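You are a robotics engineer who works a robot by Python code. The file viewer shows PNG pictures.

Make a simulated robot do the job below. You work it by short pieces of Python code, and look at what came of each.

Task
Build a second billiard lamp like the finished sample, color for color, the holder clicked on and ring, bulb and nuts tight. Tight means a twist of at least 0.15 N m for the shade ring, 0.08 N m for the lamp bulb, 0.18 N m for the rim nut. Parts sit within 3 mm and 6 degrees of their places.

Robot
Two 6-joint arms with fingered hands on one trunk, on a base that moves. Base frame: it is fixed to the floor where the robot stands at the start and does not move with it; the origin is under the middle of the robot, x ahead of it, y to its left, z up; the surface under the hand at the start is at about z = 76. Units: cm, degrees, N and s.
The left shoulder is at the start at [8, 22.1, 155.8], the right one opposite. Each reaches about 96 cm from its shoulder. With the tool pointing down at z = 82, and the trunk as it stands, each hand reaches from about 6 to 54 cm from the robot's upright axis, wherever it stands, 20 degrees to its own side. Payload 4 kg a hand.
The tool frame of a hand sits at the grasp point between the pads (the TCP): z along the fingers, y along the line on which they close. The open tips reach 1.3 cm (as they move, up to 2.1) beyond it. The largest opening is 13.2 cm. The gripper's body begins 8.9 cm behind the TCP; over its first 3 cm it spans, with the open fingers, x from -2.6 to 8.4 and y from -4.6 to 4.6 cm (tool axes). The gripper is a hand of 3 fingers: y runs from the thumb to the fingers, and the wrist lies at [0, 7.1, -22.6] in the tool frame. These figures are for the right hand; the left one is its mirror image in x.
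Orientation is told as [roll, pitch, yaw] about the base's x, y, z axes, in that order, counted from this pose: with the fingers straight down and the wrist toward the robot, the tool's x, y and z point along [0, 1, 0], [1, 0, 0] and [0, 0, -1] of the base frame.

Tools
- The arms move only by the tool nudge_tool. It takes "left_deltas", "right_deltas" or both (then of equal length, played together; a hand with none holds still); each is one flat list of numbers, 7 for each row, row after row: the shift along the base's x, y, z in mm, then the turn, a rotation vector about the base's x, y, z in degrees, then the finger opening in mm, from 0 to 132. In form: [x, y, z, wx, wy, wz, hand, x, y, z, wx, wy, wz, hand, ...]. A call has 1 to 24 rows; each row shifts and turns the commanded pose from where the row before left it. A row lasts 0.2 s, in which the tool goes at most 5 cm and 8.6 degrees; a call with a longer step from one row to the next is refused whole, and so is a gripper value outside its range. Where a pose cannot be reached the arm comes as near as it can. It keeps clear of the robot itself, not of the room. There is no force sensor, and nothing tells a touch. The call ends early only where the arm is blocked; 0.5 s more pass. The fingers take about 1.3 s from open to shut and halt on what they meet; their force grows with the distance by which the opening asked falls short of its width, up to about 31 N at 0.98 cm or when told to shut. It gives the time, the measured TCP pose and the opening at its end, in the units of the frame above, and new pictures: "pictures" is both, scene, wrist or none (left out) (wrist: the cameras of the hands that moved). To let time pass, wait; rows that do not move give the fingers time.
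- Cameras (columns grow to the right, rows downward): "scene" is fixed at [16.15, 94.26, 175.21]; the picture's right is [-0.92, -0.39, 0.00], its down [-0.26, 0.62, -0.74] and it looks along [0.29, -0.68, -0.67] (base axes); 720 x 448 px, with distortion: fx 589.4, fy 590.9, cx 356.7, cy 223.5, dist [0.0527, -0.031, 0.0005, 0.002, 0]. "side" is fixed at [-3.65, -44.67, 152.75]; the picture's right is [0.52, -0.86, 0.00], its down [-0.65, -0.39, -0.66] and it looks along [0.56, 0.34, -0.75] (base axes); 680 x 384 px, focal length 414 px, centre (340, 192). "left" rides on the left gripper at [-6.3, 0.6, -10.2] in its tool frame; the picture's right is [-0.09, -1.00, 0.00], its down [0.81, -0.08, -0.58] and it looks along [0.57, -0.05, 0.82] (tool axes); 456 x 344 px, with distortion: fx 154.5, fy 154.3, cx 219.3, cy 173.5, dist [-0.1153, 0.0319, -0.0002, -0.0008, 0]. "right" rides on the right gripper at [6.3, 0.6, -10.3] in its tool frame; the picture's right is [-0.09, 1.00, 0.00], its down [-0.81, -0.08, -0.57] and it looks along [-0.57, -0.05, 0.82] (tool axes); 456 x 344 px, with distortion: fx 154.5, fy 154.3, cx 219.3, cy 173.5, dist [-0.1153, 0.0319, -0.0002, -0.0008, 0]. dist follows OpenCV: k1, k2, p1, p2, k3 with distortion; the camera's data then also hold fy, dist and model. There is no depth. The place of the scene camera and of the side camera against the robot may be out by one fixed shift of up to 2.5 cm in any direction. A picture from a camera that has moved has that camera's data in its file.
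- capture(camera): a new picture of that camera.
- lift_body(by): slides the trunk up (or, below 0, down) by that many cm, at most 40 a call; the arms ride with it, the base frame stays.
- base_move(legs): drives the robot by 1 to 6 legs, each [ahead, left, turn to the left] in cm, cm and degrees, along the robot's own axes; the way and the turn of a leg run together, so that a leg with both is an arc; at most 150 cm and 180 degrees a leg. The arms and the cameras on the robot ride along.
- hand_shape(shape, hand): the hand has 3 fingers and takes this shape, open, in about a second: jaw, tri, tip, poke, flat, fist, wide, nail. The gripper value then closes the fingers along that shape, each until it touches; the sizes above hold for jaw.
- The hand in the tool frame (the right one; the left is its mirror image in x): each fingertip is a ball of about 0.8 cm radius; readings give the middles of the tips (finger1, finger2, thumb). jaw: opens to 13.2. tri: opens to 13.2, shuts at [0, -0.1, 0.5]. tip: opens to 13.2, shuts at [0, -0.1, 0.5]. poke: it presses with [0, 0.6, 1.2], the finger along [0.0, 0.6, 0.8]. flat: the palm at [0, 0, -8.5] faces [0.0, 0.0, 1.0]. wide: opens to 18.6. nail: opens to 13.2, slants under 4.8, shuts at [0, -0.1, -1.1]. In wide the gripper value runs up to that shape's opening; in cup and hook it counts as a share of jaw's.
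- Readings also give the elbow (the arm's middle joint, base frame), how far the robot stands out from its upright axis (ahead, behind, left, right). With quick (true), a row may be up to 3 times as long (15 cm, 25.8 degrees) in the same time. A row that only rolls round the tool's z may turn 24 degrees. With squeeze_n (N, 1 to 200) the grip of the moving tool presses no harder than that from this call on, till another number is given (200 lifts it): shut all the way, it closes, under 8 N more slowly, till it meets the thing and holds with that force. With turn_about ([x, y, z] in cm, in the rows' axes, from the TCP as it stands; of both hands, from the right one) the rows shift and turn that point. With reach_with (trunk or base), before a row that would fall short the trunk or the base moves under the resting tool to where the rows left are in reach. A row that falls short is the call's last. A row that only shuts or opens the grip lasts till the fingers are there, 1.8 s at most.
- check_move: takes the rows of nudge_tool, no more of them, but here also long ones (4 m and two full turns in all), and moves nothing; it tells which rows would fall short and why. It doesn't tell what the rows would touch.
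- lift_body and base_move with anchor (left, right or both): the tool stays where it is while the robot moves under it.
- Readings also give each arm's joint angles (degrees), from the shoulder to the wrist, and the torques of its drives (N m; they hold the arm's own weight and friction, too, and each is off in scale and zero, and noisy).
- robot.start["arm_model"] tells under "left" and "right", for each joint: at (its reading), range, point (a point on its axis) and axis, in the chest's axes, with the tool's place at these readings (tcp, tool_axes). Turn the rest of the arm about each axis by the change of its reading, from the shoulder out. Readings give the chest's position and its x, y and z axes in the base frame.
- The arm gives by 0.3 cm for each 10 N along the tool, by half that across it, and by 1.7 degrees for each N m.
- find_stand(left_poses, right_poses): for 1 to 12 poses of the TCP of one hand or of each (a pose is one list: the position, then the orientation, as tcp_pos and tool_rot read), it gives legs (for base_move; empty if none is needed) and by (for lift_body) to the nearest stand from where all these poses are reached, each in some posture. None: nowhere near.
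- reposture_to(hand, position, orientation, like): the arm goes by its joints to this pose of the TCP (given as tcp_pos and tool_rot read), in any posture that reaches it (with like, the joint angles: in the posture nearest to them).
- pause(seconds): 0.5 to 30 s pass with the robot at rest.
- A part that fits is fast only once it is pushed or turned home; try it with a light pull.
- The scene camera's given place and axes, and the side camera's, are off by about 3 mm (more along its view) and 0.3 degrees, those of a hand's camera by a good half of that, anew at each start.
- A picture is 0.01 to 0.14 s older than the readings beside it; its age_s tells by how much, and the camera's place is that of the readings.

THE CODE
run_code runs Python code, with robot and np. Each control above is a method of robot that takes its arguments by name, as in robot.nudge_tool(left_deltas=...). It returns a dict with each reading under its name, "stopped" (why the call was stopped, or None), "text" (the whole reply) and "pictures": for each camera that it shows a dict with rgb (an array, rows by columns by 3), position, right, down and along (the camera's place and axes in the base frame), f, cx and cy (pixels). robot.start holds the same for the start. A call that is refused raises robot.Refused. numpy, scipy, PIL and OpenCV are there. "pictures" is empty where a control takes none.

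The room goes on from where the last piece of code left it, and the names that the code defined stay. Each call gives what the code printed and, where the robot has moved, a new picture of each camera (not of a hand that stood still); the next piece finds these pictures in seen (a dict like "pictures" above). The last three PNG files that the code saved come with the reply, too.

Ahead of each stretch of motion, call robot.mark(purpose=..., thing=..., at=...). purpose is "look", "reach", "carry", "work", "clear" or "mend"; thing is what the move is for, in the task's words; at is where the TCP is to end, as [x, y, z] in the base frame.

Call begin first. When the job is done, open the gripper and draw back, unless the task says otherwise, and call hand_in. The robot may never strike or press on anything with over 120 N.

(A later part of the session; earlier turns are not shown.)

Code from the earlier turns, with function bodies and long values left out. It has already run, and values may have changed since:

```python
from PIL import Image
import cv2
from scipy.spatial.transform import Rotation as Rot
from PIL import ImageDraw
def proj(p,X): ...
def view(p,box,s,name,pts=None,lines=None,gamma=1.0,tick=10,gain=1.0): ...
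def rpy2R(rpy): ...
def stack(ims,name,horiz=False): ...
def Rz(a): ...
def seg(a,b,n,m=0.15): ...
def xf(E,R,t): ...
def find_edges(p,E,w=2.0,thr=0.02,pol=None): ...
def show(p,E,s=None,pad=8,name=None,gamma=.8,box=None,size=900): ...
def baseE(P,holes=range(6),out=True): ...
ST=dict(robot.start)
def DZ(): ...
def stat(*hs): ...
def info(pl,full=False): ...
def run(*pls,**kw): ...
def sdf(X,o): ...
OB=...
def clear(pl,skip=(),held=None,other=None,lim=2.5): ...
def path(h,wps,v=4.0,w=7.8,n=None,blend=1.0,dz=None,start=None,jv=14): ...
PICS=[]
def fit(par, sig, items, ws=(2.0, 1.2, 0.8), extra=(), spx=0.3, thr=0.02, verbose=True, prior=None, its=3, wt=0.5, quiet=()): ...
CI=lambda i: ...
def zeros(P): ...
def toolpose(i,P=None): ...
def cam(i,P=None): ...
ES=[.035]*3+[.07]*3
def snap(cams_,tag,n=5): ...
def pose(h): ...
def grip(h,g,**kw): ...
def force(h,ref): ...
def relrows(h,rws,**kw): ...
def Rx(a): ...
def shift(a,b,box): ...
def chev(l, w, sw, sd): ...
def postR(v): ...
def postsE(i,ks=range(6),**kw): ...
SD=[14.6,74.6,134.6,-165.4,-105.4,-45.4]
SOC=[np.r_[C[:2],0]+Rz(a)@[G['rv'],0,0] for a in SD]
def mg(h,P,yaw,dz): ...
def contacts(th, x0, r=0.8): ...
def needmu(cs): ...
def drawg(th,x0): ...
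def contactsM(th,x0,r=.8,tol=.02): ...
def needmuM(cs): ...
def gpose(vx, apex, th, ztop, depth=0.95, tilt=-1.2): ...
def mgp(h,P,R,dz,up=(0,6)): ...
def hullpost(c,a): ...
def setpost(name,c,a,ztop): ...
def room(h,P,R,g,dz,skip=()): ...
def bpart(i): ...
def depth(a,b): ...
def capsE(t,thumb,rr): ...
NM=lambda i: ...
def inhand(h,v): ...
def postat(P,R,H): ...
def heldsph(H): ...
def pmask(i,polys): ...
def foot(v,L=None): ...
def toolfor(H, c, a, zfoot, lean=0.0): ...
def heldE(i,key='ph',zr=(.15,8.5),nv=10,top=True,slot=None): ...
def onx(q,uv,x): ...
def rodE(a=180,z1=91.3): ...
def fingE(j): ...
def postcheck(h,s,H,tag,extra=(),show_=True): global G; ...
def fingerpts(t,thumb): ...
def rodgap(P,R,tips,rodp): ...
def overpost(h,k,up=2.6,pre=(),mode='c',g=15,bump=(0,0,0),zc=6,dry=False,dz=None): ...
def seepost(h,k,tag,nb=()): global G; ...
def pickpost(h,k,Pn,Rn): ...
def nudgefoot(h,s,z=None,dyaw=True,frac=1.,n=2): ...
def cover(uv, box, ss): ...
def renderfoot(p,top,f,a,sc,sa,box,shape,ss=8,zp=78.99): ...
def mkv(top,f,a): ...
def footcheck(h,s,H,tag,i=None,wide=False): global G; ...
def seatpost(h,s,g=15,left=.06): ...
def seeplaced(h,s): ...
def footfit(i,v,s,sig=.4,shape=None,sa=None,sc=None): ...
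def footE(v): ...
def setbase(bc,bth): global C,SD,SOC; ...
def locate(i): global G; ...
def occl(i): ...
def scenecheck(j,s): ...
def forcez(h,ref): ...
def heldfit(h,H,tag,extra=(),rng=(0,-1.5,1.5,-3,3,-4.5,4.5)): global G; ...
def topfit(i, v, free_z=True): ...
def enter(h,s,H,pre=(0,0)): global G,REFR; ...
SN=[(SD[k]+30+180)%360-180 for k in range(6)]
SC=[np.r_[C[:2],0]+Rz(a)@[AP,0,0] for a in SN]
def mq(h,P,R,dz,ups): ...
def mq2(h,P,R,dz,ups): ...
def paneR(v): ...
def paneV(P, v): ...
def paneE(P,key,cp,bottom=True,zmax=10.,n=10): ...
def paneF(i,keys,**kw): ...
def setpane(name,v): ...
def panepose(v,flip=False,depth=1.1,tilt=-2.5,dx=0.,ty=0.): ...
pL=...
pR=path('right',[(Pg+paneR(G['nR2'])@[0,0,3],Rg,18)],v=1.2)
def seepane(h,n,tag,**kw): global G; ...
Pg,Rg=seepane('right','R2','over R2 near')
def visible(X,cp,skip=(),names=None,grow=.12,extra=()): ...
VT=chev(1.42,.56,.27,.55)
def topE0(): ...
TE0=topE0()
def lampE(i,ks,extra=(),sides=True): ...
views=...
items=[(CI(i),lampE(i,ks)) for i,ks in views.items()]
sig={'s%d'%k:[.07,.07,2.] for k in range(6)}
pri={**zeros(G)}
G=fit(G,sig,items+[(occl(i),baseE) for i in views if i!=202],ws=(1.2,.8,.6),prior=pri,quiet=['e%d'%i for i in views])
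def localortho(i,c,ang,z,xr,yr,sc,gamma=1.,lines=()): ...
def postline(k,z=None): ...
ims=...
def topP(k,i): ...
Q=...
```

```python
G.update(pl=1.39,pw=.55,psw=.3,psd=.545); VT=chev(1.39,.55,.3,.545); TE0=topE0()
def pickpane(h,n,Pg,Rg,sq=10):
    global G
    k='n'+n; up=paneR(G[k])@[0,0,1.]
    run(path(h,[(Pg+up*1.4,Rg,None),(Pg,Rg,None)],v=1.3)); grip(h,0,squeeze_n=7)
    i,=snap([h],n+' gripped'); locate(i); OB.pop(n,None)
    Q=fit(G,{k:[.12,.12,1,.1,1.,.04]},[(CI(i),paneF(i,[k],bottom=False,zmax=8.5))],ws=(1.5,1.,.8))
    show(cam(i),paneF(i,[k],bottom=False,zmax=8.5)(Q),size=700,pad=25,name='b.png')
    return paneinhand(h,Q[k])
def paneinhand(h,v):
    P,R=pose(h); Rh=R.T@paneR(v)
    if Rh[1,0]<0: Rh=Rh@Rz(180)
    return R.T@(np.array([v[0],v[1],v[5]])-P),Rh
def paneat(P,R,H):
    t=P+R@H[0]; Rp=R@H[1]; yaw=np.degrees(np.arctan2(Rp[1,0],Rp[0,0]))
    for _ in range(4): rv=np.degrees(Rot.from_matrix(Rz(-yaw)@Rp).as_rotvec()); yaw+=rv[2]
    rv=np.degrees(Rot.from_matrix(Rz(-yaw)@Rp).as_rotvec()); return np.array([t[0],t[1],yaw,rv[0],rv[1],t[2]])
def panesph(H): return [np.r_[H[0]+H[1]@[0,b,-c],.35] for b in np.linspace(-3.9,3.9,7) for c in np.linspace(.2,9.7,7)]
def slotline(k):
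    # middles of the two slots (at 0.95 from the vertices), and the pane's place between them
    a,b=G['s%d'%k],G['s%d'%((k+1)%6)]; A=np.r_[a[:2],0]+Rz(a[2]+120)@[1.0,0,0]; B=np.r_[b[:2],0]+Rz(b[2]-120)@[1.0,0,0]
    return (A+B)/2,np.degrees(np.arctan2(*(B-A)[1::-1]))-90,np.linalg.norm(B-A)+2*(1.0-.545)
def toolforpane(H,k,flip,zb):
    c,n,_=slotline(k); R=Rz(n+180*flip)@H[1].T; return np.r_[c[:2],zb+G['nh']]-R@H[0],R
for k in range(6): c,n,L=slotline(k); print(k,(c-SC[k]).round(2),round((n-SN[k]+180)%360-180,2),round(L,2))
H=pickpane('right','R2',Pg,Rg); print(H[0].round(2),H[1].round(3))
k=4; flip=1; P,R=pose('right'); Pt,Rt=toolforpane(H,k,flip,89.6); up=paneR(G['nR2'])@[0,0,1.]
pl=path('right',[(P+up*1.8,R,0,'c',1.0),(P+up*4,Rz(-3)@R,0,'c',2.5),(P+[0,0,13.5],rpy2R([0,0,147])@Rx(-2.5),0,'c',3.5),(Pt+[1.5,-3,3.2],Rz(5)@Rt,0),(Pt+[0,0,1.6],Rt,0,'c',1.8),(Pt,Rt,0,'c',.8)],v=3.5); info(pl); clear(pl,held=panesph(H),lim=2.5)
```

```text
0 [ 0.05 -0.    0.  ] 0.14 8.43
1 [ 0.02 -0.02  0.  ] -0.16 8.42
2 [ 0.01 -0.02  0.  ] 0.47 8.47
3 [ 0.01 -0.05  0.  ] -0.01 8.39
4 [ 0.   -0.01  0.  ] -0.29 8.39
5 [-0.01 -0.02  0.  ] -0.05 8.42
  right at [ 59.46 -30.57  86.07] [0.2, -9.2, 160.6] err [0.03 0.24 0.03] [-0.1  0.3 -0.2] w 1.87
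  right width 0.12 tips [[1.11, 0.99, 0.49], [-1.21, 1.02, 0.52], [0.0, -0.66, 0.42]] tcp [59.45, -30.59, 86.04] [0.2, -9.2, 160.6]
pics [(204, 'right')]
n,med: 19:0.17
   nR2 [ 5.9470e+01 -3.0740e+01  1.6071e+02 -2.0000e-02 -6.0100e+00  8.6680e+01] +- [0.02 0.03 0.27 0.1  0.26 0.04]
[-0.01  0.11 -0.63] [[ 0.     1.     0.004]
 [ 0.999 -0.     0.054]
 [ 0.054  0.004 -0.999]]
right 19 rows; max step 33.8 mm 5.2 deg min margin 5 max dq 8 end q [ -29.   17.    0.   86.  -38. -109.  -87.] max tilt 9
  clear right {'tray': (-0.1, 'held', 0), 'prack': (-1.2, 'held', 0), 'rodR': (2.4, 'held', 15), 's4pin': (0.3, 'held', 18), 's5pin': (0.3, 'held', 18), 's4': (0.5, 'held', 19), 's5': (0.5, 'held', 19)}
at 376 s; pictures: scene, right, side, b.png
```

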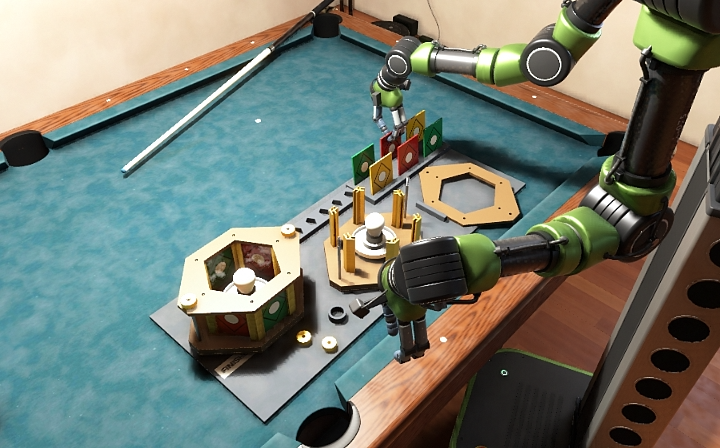

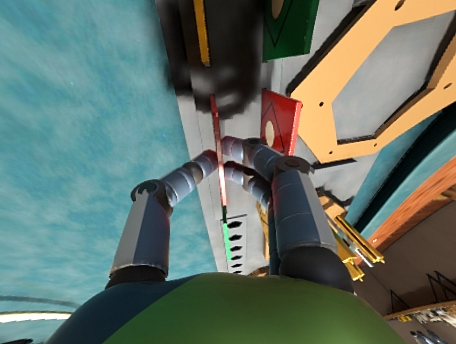

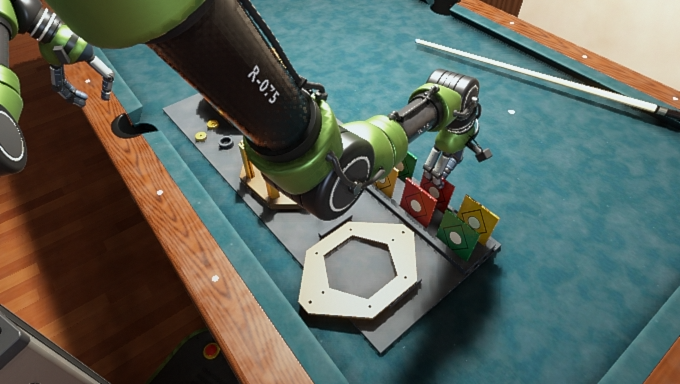

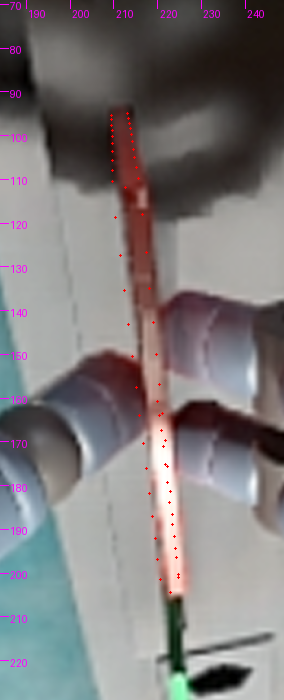

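```python
H=(H[0]+[0,.1,0],H[1]); Pt,Rt=toolforpane(H,k,flip,89.7)
pl=path('right',[(P+up*1.8,R,0,'c',1.0),(P+up*4,Rz(-3)@R,0,'c',2.5),(P+[0,0,13.5],rpy2R([0,0,147])@Rx(-2.5),0,'c',3.5),(Pt+[1.5,-3,3.2],Rz(5)@Rt,0),(Pt+[0,0,1.6],Rt,0,'c',1.8),(Pt,Rt,0,'c',.8)],v=3.5)
robot.mark(purpose='carry',thing='first red pane into its slots',at=[float(x) for x in toolforpane(H,k,flip,79)[0]])
run(pl,squeeze_n=10); REFR=dict(ST); print(ST['right_fingertips'],DZ())
i,js,jd=snap(['right','scene','side'],'R2 over slots'); s=4; locate(i); G['nq']=paneat(*toolpose(i),H); print(G['nq'].round(2))
E=lambda j:np.vstack([paneF(j,['nq'])(G),lampE(j,(k,(k+1)%6))(G)])
stack([show(cam(i),E(i),size=900,gamma=1.),show(cam(js),E(js),size=700)],'a.png',True)
```

```text
right at [52.5  -4.49 99.04] [0.0, -3.0, 105.1] err [ 0.02 -0.15  0.04] [-0.1 -0.2  0.2] w 0.19
[[1.23, 0.87, 0.52], [-1.15, 0.88, 0.51], [0.02, -0.69, 0.32]] -3.3499999999999943
pics [(205, 'right'), (206, 'scene'), (207, 'side')]
[ 5.2490e+01 -4.2400e+00  1.0491e+02 -2.6000e-01  8.0000e-02  9.9670e+01]
at 382 s; pictures: scene, right, side, a.png
```

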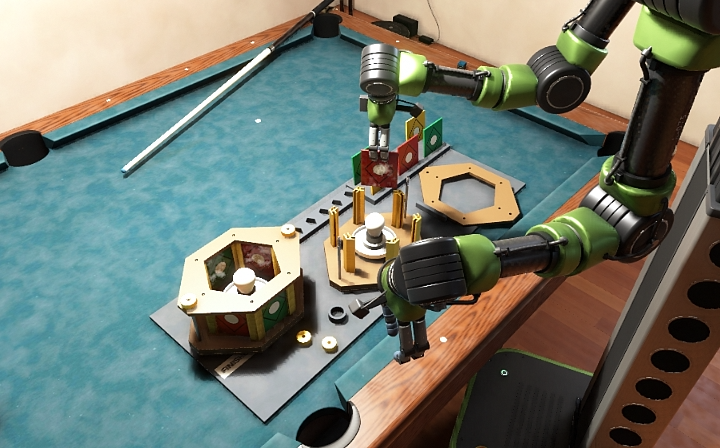

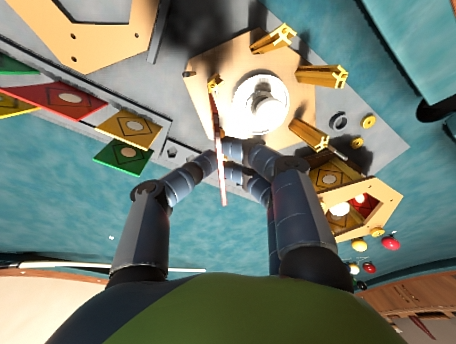

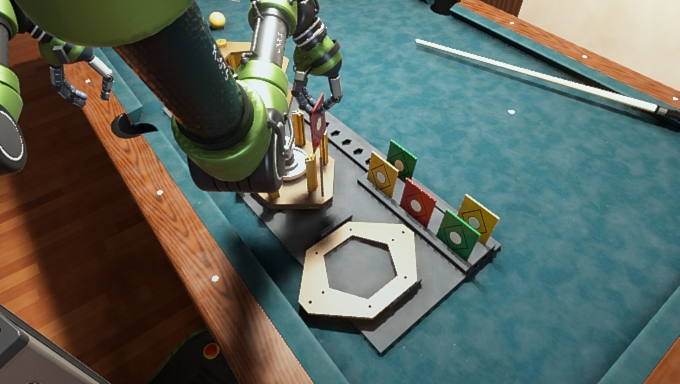

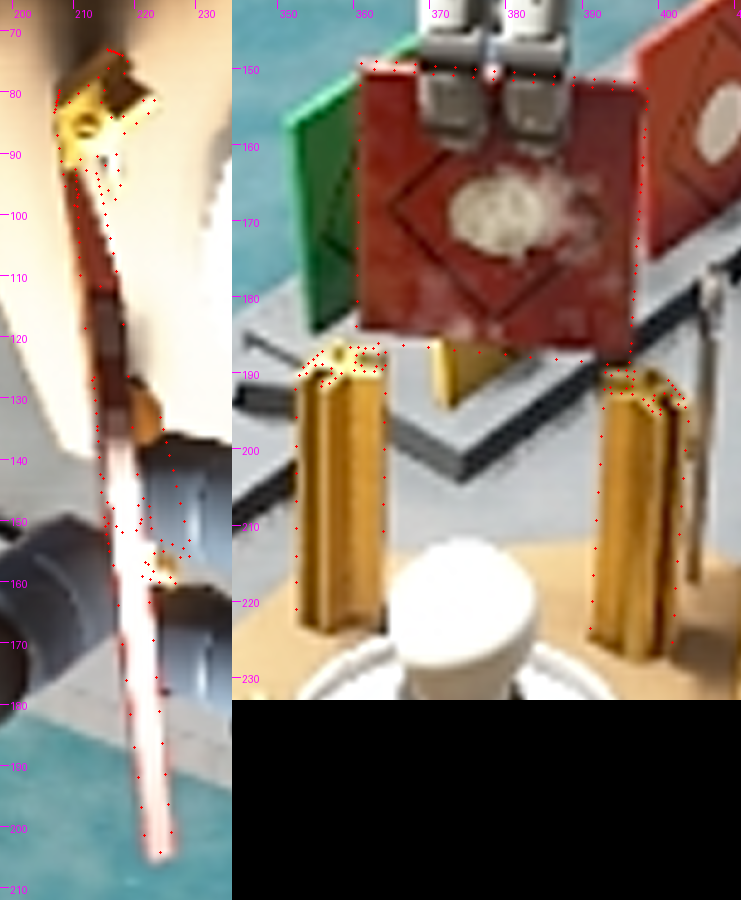

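```python
def paneob(v):
    V=paneV(G,v); return ('p',[x for x in cv2.convexHull(V[:,:2].astype(np.float32))[:,0].astype(float)],v[5])
def panereport(v,k):
    c,n,L=slotline(k); V=paneV(G,v); Rn=Rz(n); b=[(V[1]+V[5])/2,(V[3]+V[7])/2]; b=sorted([(x-np.r_[c[:2],0])@Rn for x in b],key=lambda t:t[1])
    print('   corner at post %d: out %.2f along %.2f z %.2f | at post %d: out %.2f along %.2f z %.2f'%(k,b[0][0],b[0][1]+G['nw'],b[0][2],(k+1)%6,b[1][0],b[1][1]-G['nw'],b[1][2]),'| top out %.2f'%((np.r_[v[:2],0]-c)@Rn)[0])
    return np.array(b)
def panefit(ids,k,v0,posts=True,verbose=False):
    global G
    i=ids[0]; best=None; Rl=toolpose(i)[1]
    for a in (0,-1.2,1.2,-2.4,2.4):
        G['nq']=v0.copy(); G['nq'][4]+=a
        items=[(CI(i),paneF(i,['nq'],n=12))]+[(CI(j),paneF(j,['nq'],n=8),.6) for j in ids[1:]]
        Q=fit(G,{'nq':[.15,.15,1.5,1.,3.,.1]},items,ws=(1.5,1.,.7),verbose=False,prior={'nq':v0}); sc_=0
        for j in ids: m,nn,ok,b=find_edges(cam(j,Q),paneF(j,['nq'],n=12)(Q),.45); sc_+=(np.minimum(b,.3)*ok).sum()*(1 if j==i else .5)
        if best is None or sc_>best[0]: best=(sc_,Q['nq'].copy())
    G['nq']=best[1]; ex=[paneob(G['nq'])]
    items=[(CI(i),paneF(i,['nq'],n=12)),(CI(i),lampE(i,range(6),extra=ex)),(occl(i),baseE)]+[(CI(j),paneF(j,['nq'],n=8),.6) for j in ids[1:]]
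    G=fit(G,{'nq':[.15,.15,1.5,1.,3.,.1],'e%d'%i:ES},items,ws=(1.,.7,.6),verbose=verbose,prior={**zeros(G),'nq':v0})
    print('pane',G['nq'].round(2),'change',(G['nq']-v0).round(2)); return panereport(G['nq'],k)
def paneshow(ids,k):
    i=ids[0]; v=G['nq']; V=paneV(G,v); E=np.vstack([paneF(i,['nq'],n=12)(G),lampE(i,(k,(k+1)%6),extra=[paneob(v)])(G)]); near_=V[np.argmin(np.linalg.norm(V[:,:2]-cam(i)['position'][:2],axis=1)-V[:,2]*-.1)]
    uv=proj(cam(i),near_)[0]; bx=(uv[0]-12,uv[1]-17,uv[0]+14,uv[1]+22)
    stack([view(cam(i),bx,19,None,gamma=1.2),show(cam(i),E,box=bx,size=741,gamma=1.2),show(cam(i),E,size=741,gamma=1.2)]+[show(cam(j),paneF(j,['nq'])(G),size=400) for j in ids[1:]],'a.png',True)
v0=G['nq'].copy()
b=panefit([i],k,v0); b=panefit([i,js,jd],k,v0,verbose=True); paneshow([i,jd],k)
```

```text
pane [ 5.2500e+01 -4.2600e+00  1.0529e+02  9.0000e-02  1.6700e+00  9.9740e+01] change [ 0.01 -0.02  0.38  0.35  1.59  0.07]
   corner at post 4: out 0.42 along 0.01 z 89.81 | at post 5: out 0.37 along 0.01 z 89.79 | top out 0.10
n,med: 53:0.23 150:0.25 44:0.17 45:0.21 53:0.12
   nq [ 5.2530e+01 -4.2600e+00  1.0526e+02 -1.0000e-01  1.6000e+00  9.9710e+01] +- [0.02 0.02 0.13 0.26 0.12 0.03]
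   e205 [ 0.06  0.01 -0.    0.09 -0.03 -0.12] +- [0.01 0.01 0.02 0.05 0.05 0.04]
pane [ 5.2530e+01 -4.2600e+00  1.0526e+02 -1.0000e-01  1.6000e+00  9.9710e+01] change [ 0.04 -0.02  0.34  0.16  1.52  0.04]
   corner at post 4: out 0.42 along 0.07 z 89.76 | at post 5: out 0.37 along 0.07 z 89.77 | top out 0.11
at 382 s; pictures: a.png
```

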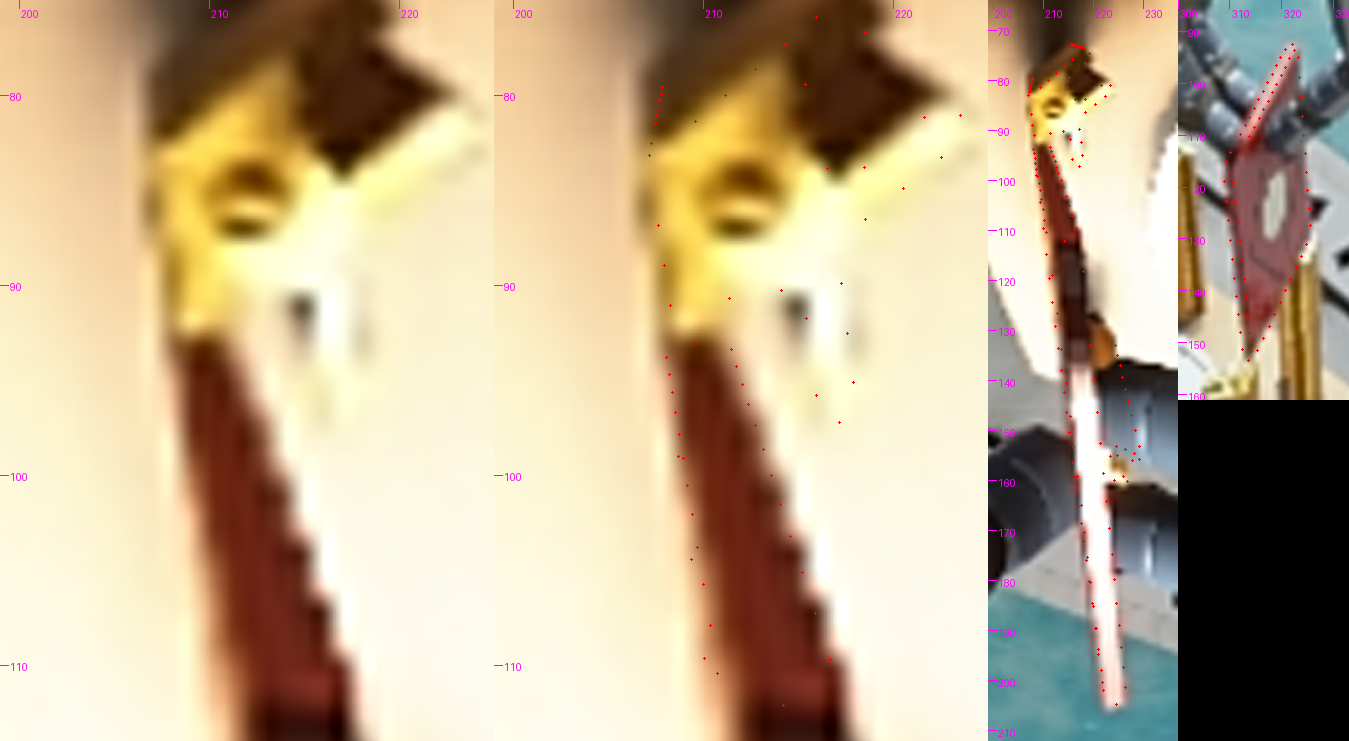

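```python
def panemove(h,H,k,flip,zb,rot=True,n=3,frac=1.):
    P,R=pose(h); Pt,Rt=toolforpane(H,k,flip,zb)
    if not rot:
        v=paneat(P,R,H); c,nn,_=slotline(k); dy=(nn+180*flip-v[2]+180)%360-180; dy=dy if abs(dy)>.25 else 0; Rt=Rz(dy)@R; Pt=np.r_[c[:2],zb]-Rt@(H[0]+H[1]@[0,0,-G['nh']])
    d=(Pt-P)*10; d[:2]*=frac; dw=np.degrees(Rot.from_matrix(Rt@R.T).as_rotvec()); print('shift',d.round(1),dw.round(2))
    relrows(h,[[d[0],d[1],d[2]/n]+list(dw)+[0]]+[[0,0,d[2]/n,0,0,0,0]]*(n-1))
def panecheck(h,H,k,tag,extra=()):
    ids=snap([h]+list(extra),tag); locate(ids[0]); v0=paneat(*toolpose(ids[0]),H); b=panefit(ids,k,v0); paneshow(ids,k); return paneinhand(h,G['nq']),b,ids
H=paneinhand('right',G['nq'])
panemove('right',H,k,flip,89.25,frac=.95)
H,b,ids=panecheck('right',H,k,'R2 at slots',('side',))
```

```text
shift [-0.9  1.1 -5.1] [ 1.52  0.51 -0.33]
pics [(208, 'right'), (209, 'side')]
pane [ 52.35  -4.2  105.03   0.38   0.28  99.24] change [-0.   -0.01 -0.18  0.25  0.05 -0.01]
   corner at post 4: out 0.07 along -0.16 z 89.31 | at post 5: out 0.05 along -0.16 z 89.26 | top out 0.01
at 383 s; pictures: scene, right, side, a.png
```

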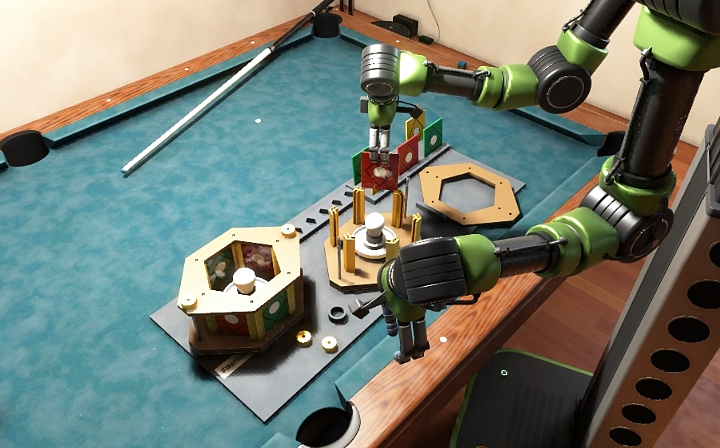

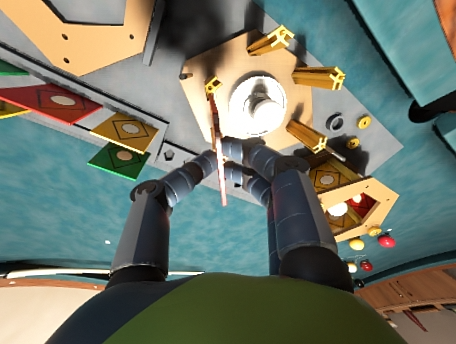

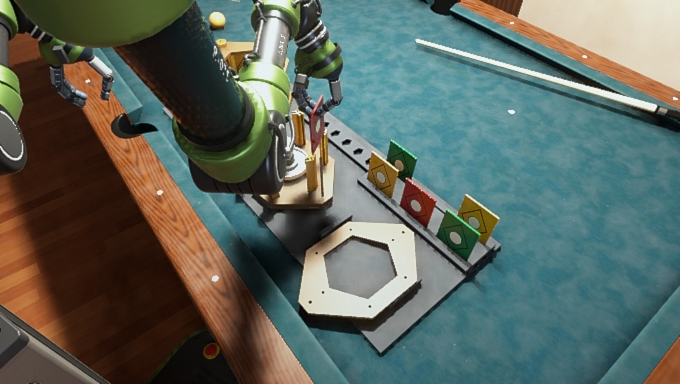

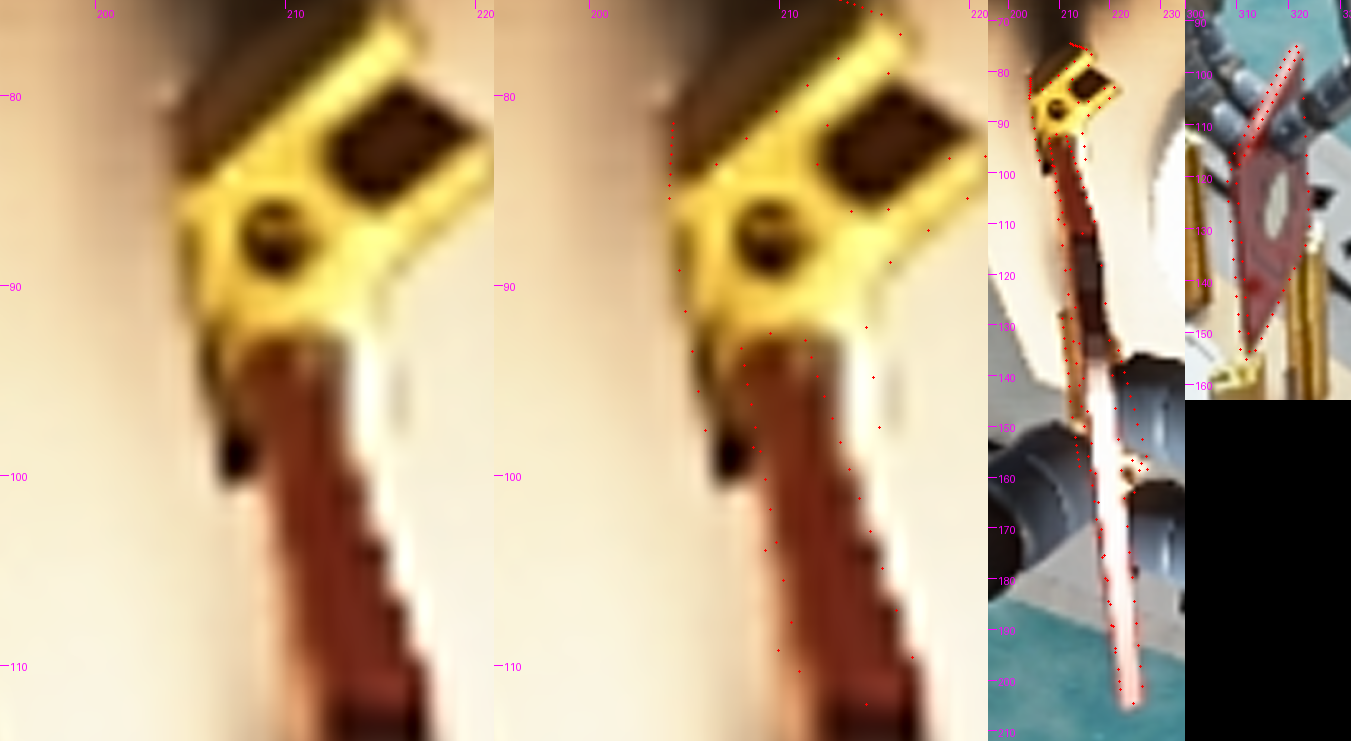

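```python
panemove('right',H,k,flip,89.15,rot=False,n=1,frac=.9)
H,b,ids=panecheck('right',H,k,'R2 centred',('scene',))
```

```text
shift [ 1.3  0.9 -1.4] [0. 0. 0.]
pics [(210, 'right'), (211, 'scene')]
pane [ 52.49  -4.07 105.08   0.31   0.22  99.03] change [-0.   -0.    0.01 -0.15 -0.15 -0.03]
   corner at post 4: out -0.04 along 0.02 z 89.11 | at post 5: out -0.06 along 0.02 z 89.06 | top out -0.09
at 383 s; pictures: scene, side, a.png
```

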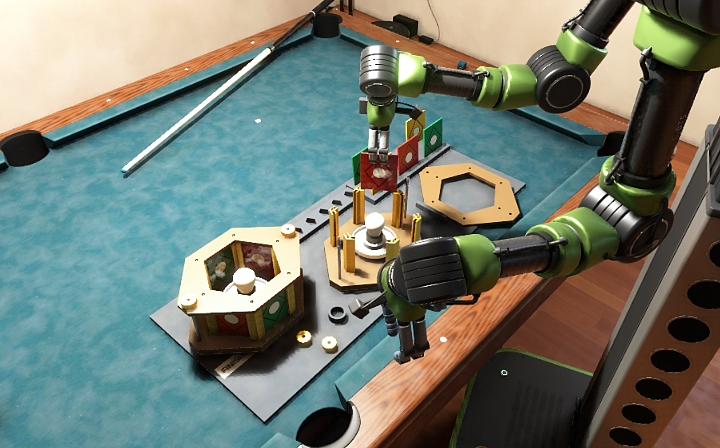

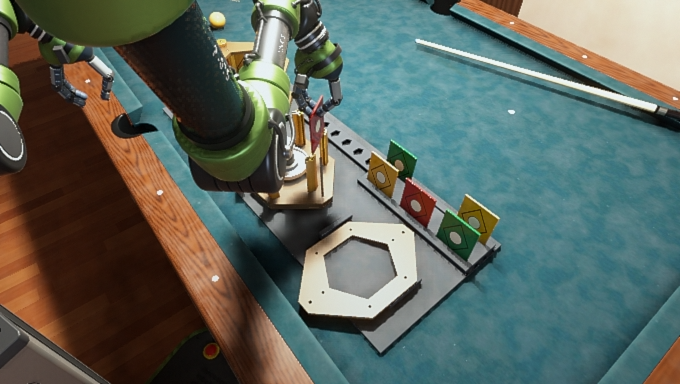

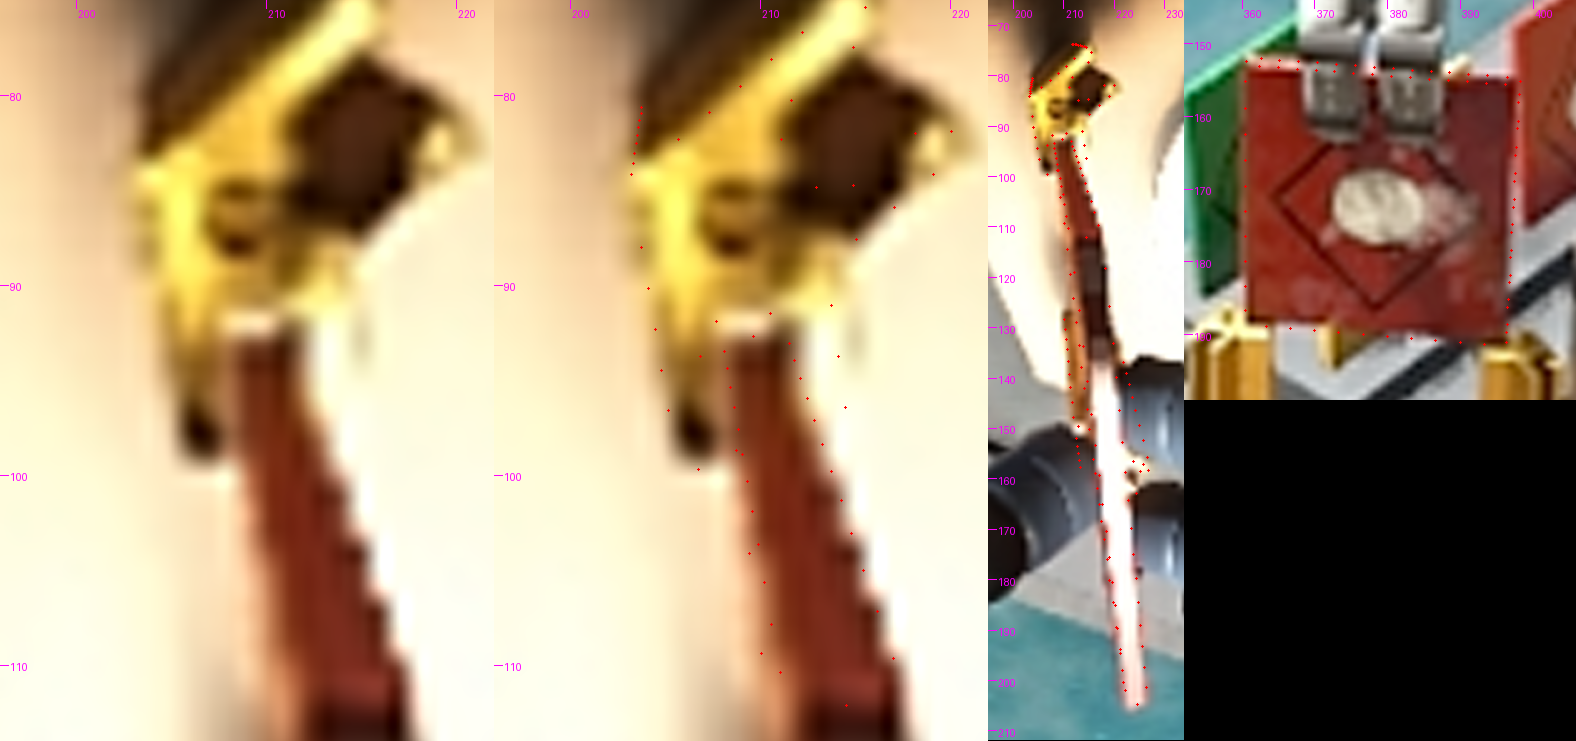

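```python
import inspect
stat()
print(H,k,flip, paneat(*pose('right'),H), slotline(4))
print(OB.keys())
```

```text
left tcp [32.05, 40.2, 98.1] rot [-0.3, -0.2, 134.8] w 2.91 jaw tips [[-1.22, 2.33, 0.5], [1.22, 2.3, 0.45], [-0.07, -2.37, 0.43]] 
    q [50.5, -12.3, 0.0, 117.9, 41.4, -105.1, 95.7] tq [-0.32, 5.17, 1.68, 7.77, 0.53, 0.21, 0.08]
right tcp [52.49, -4.27, 98.28] rot [0.2, -4.5, 104.8] w 0.2 jaw tips [[1.23, 0.87, 0.52], [-1.15, 0.88, 0.51], [0.02, -0.69, 0.32]] 
    q [-28.0, 16.9, 0.0, 85.3, -36.4, -107.6, -86.7] tq [0.62, 12.67, -0.56, 9.74, -0.45, -0.35, 0.03]
clock 383.4 dz -3.3 base [-0.05, 0.17, 0.0]
(array([-0.0055554 ,  0.24408343, -0.72054489]), array([[ 0.00480657,  0.99998492, -0.00265813],
       [ 0.9965565 , -0.00457002,  0.08279049],
       [ 0.0827771 , -0.00304691, -0.99656343]])) 4 1 [ 52.4912823   -4.06568883 105.08135921   0.31436574   0.22466193
  99.03424785] (array([52.44469594, -4.16647953,  0.        ]), np.float64(-75.06865815231504), np.float64(8.39067658795025))
dict_keys(['sample', 'snutA', 'snutB', 'base', 'rodL', 'rodR', 'rim', 'bulb', 'nut1', 'nut2', 'tray', 'rail', 'Y1', 'R1', 'G1', 'G2', 'Y2', 'holder', 'dish', 'ring2', 'prack', 'postrack', 'bulb2', 's4', 's4pin', 's5', 's5pin', 's2', 's2pin', 's3', 's3pin', 's1', 's1pin', 's0', 's0pin'])
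at 383 s; pictures: none, as the robot has not moved
```

```python
print(G['nq'], panereport(G['nq'],4))
print(force('right',REFR))
H,b,ids=panecheck('right',H,4,'R2 before insertion')
```

```text
   corner at post 4: out -0.04 along 0.02 z 89.11 | at post 5: out -0.06 along 0.02 z 89.06 | top out -0.09
[ 52.4912823   -4.06568883 105.08135921   0.31436574   0.22466193
  99.03424785] [[-3.55098546e-02 -4.09343099e+00  8.91070243e+01]
 [-5.69434851e-02  4.12641734e+00  8.90619239e+01]]
F [ 1.1 -0.7 -0.8] M [0.16 0.12 0.03] dtq [-0.8  -0.08  0.16 -0.02 -0.15 -0.01]
pics [(212, 'right')]
pane [ 52.47  -4.07 105.14   0.3    0.16  99.08] change [-0.02 -0.01  0.   -0.06 -0.12  0.  ]
   corner at post 4: out -0.04 along -0.00 z 89.15 | at post 5: out -0.07 along -0.00 z 89.11 | top out -0.08
at 383 s; pictures: a.png
```

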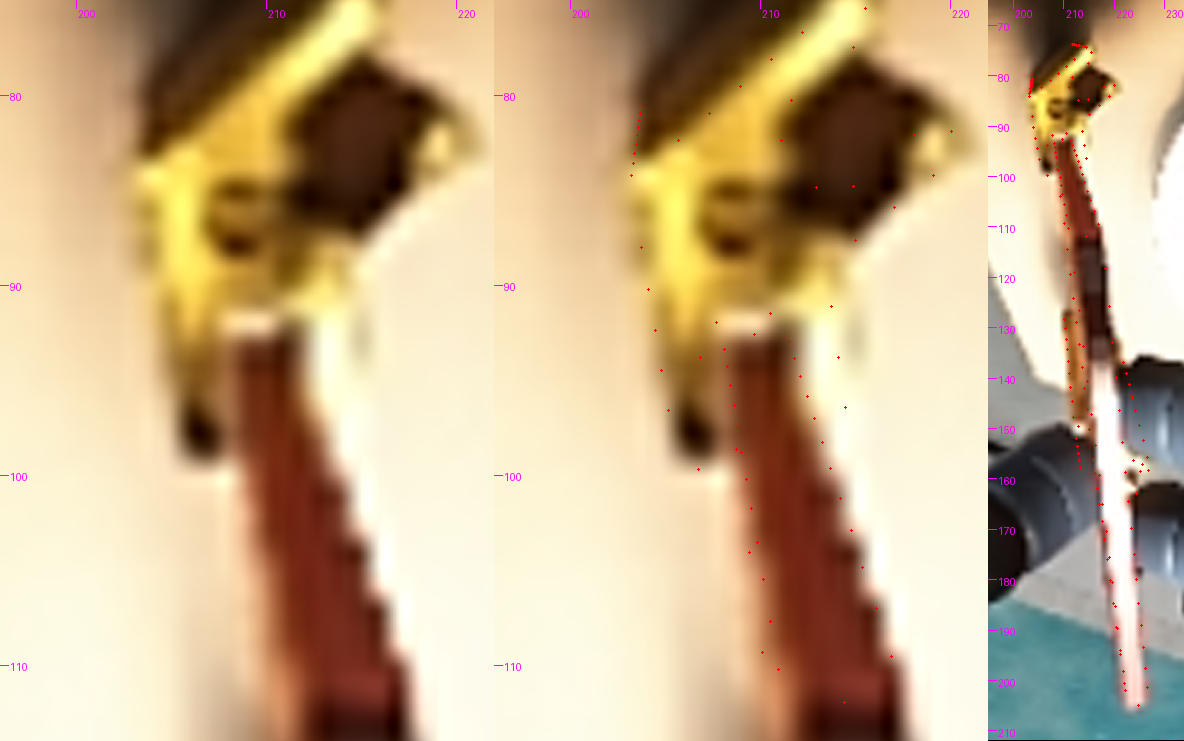

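```python
robot.mark(purpose='carry',thing='red pane',at=[52.5,-4.3,88.2])
o=Rz(-75)@[.4,0,0]
relrows('right',[[o[0],o[1],-.3,0,0,0,0],[0,0,-2,0,0,0,0],[0,0,-3,0,0,0,0]])
print(pose('right')[0],force('right',REFR))
H2,b,ids=panecheck('right',H,4,'R2 5 mm in')
```

```text
[52.44 -4.29 97.83] F [0.2 0.2 0.6] M [ 0.04  0.02 -0.02] dtq [-0.03 -0.48 -0.27 -0.05 -0.04 -0.04]
pics [(213, 'right')]
pane [ 52.39  -4.15 105.03   0.58  -0.21  98.66] change [ 0.   -0.03 -0.16  0.3  -0.44 -0.02]
   corner at post 4: out -0.06 along -0.15 z 88.75 | at post 5: out -0.07 along -0.15 z 88.67 | top out -0.03
at 385 s; pictures: scene, right, side, a.png
```

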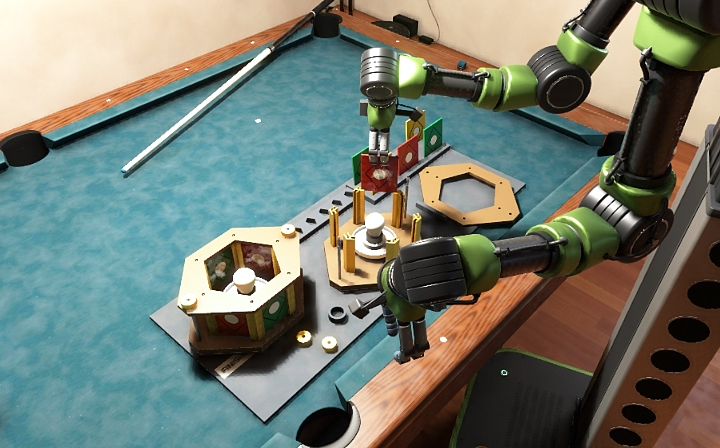

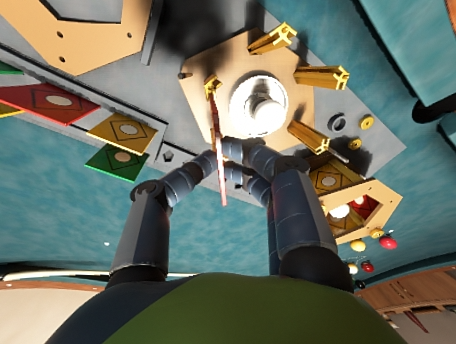

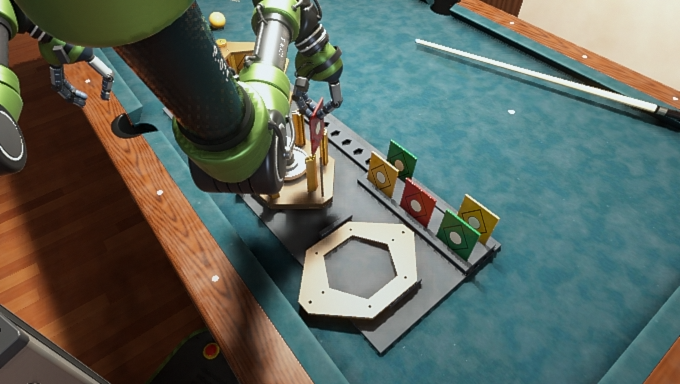

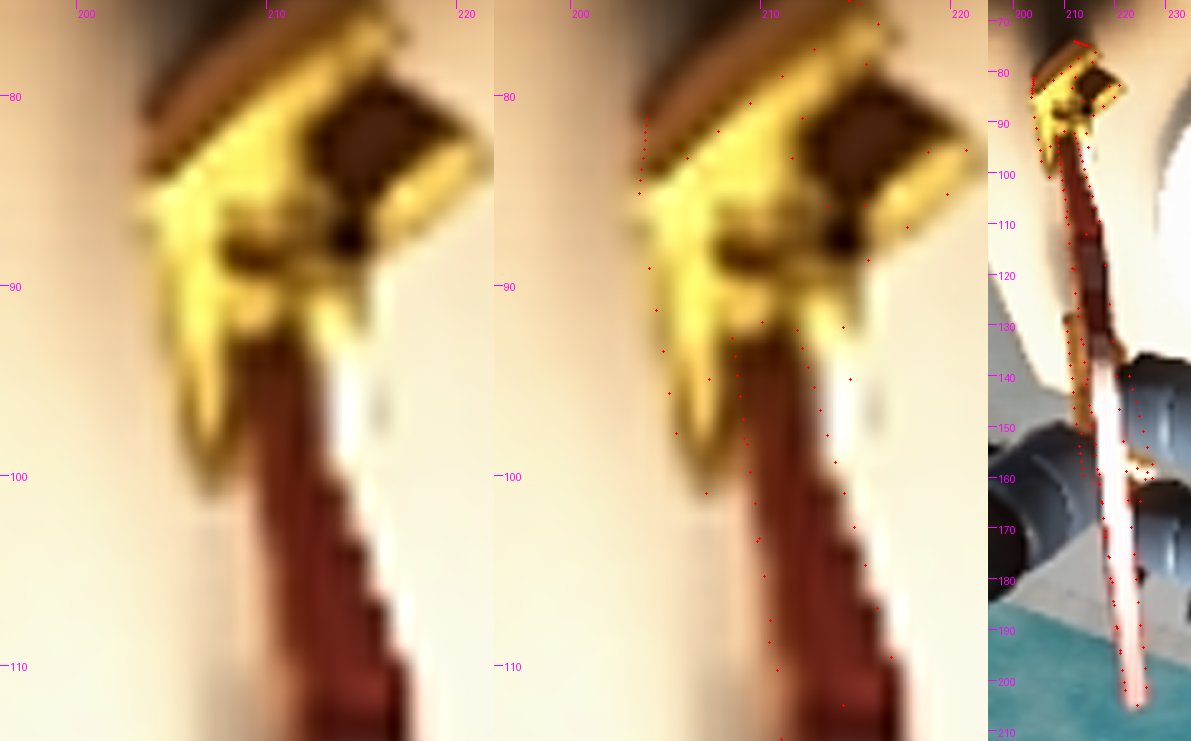

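```python
o=Rz(-75)@[.2,.6,0]
relrows('right',[[o[0],o[1],-5,0,0,0,0],[0,0,-7,0,0,0,0],[0,0,-8,0,0,0,0]])
print(pose('right')[0],force('right',REFR))
H2,b,ids=panecheck('right',H,4,'R2 25 mm in')
```

```text
[52.45 -4.29 95.88] F [ 0.8 -0.7  0.6] M [ 0.19  0.17 -0.03] dtq [-0.84 -0.68 -0.14 -0.05 -0.01 -0.01]
pics [(214, 'right')]
pane [ 5.2530e+01 -4.1200e+00  1.0482e+02 -8.0000e-02 -2.4000e-01  9.6600e+01] change [ 0.03 -0.04 -0.35 -0.43 -0.43 -0.04]
   corner at post 4: out -0.07 along 0.10 z 86.65 | at post 5: out -0.05 along 0.10 z 86.66 | top out -0.02
at 386 s; pictures: scene, right, side, a.png
```

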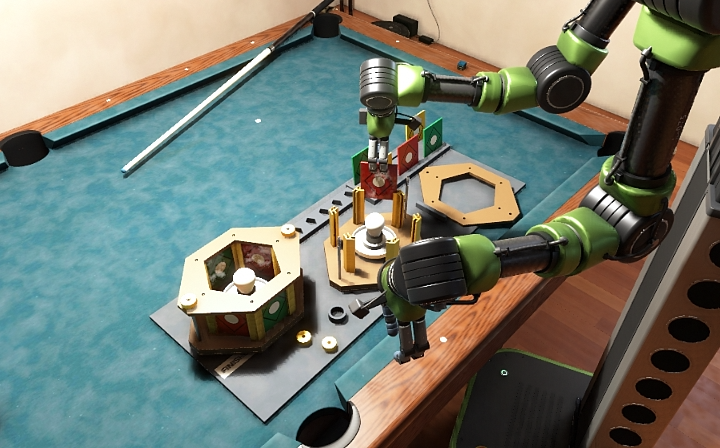

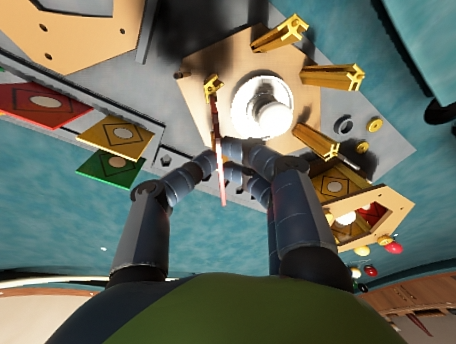

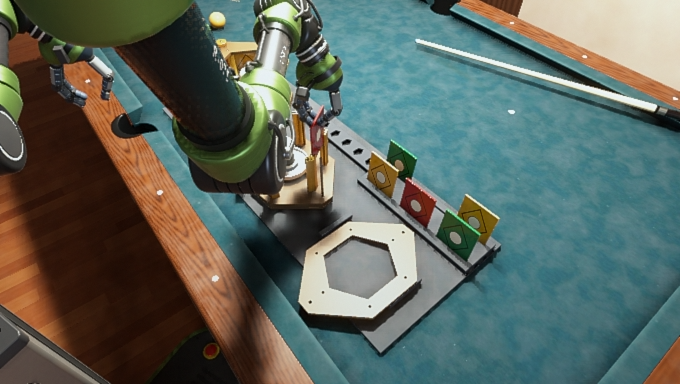

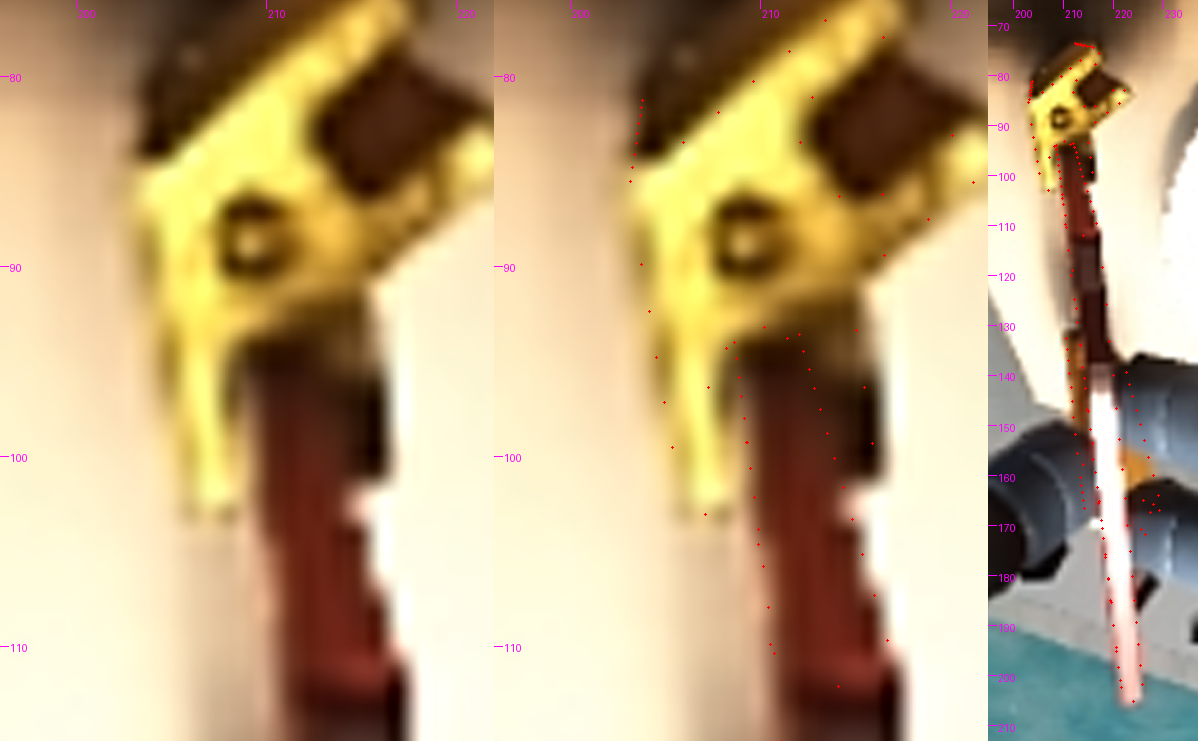

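```python
P,R=pose('right')
pl=path('right',[(P+[0,0,-7.4],R,0)],v=1.2); info(pl); clear(pl,skip=('base',))
rws=[[0,0,-d,0,0,0,0] for d in (6,10,12,12,12,10,7,4)]
relrows('right',rws)
print(pose('right')[0],force('right',REFR), paneat(*pose('right'),H))
```

```text
right 9 rows; max step 10.6 mm 0.0 deg min margin 11 max dq 2 end q [-28.  18.   0.  68. -34. -94. -77.] max tilt 5
  clear right {'s4': (1.5, 'finger', 9), 's5': (1.3, 'finger', 9)}
[52.54 -4.3  88.52] F [ 0.   0.1 -0.1] M [ 0.06 -0.01  0.01] dtq [-0.03  0.19 -0.2  -0.08 -0.06 -0.01] [ 52.48482678  -4.12283973 105.1533387    0.34619012   0.19618534
  89.2907074 ]
at 388 s; pictures: scene, right, side
```

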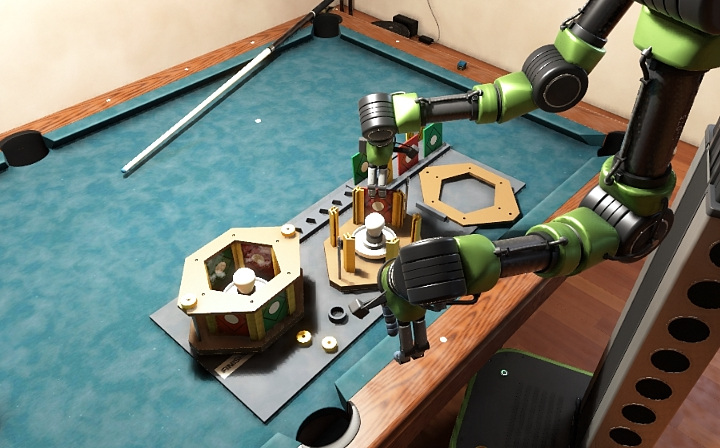

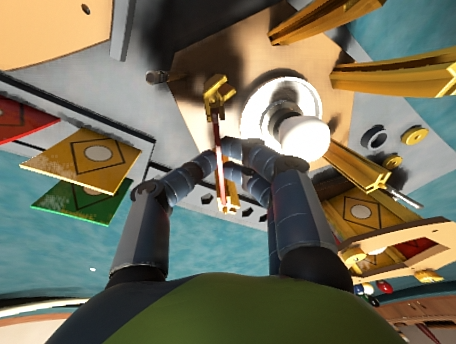

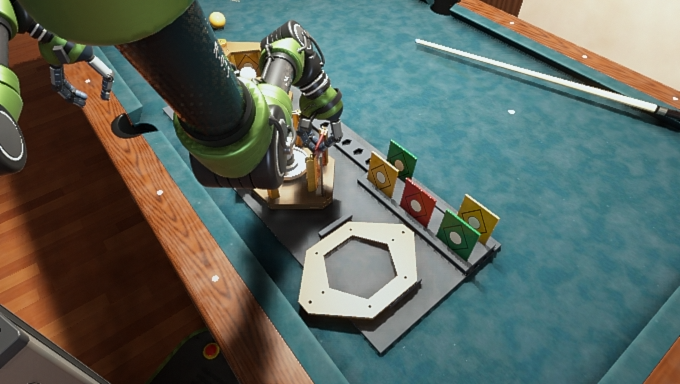

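```python
relrows('right',[[0,0,-2.5,0,0,0,0],[0,0,-2,0,0,0,0]])
print(pose('right')[0],force('right',REFR), paneat(*pose('right'),H).round(2))
i,=snap(['right'],'R2 down'); locate(i)
G['nq']=paneat(*toolpose(i),H)
Q=fit(G,{'nq':[.15,.15,1.5,1.,.3,.2]},[(CI(i),paneF(i,['nq'],n=12,bottom=False,zmax=.5))],ws=(1.5,1.,.7))
show(cam(i),np.vstack([paneF(i,['nq'],n=12,bottom=False,zmax=.5)(Q),lampE(i,range(6))(Q)]),size=800,name='a.png')
```

```text
[52.56 -4.4  88.17] F [-0.7 -0.2  2.6] M [ 0.12 -0.05 -0.04] dtq [-0.12 -0.46 -1.11 -0.02  0.12 -0.01] [ 52.5   -4.22 105.15   0.25   0.2   88.94]
pics [(215, 'right')]
n,med: 42:0.15
   nq [ 52.56  -4.22 103.71   0.5    0.16  89.06] +- [0.04 0.02 0.12 0.96 0.3  0.17]
at 389 s; pictures: scene, right, side, a.png
```

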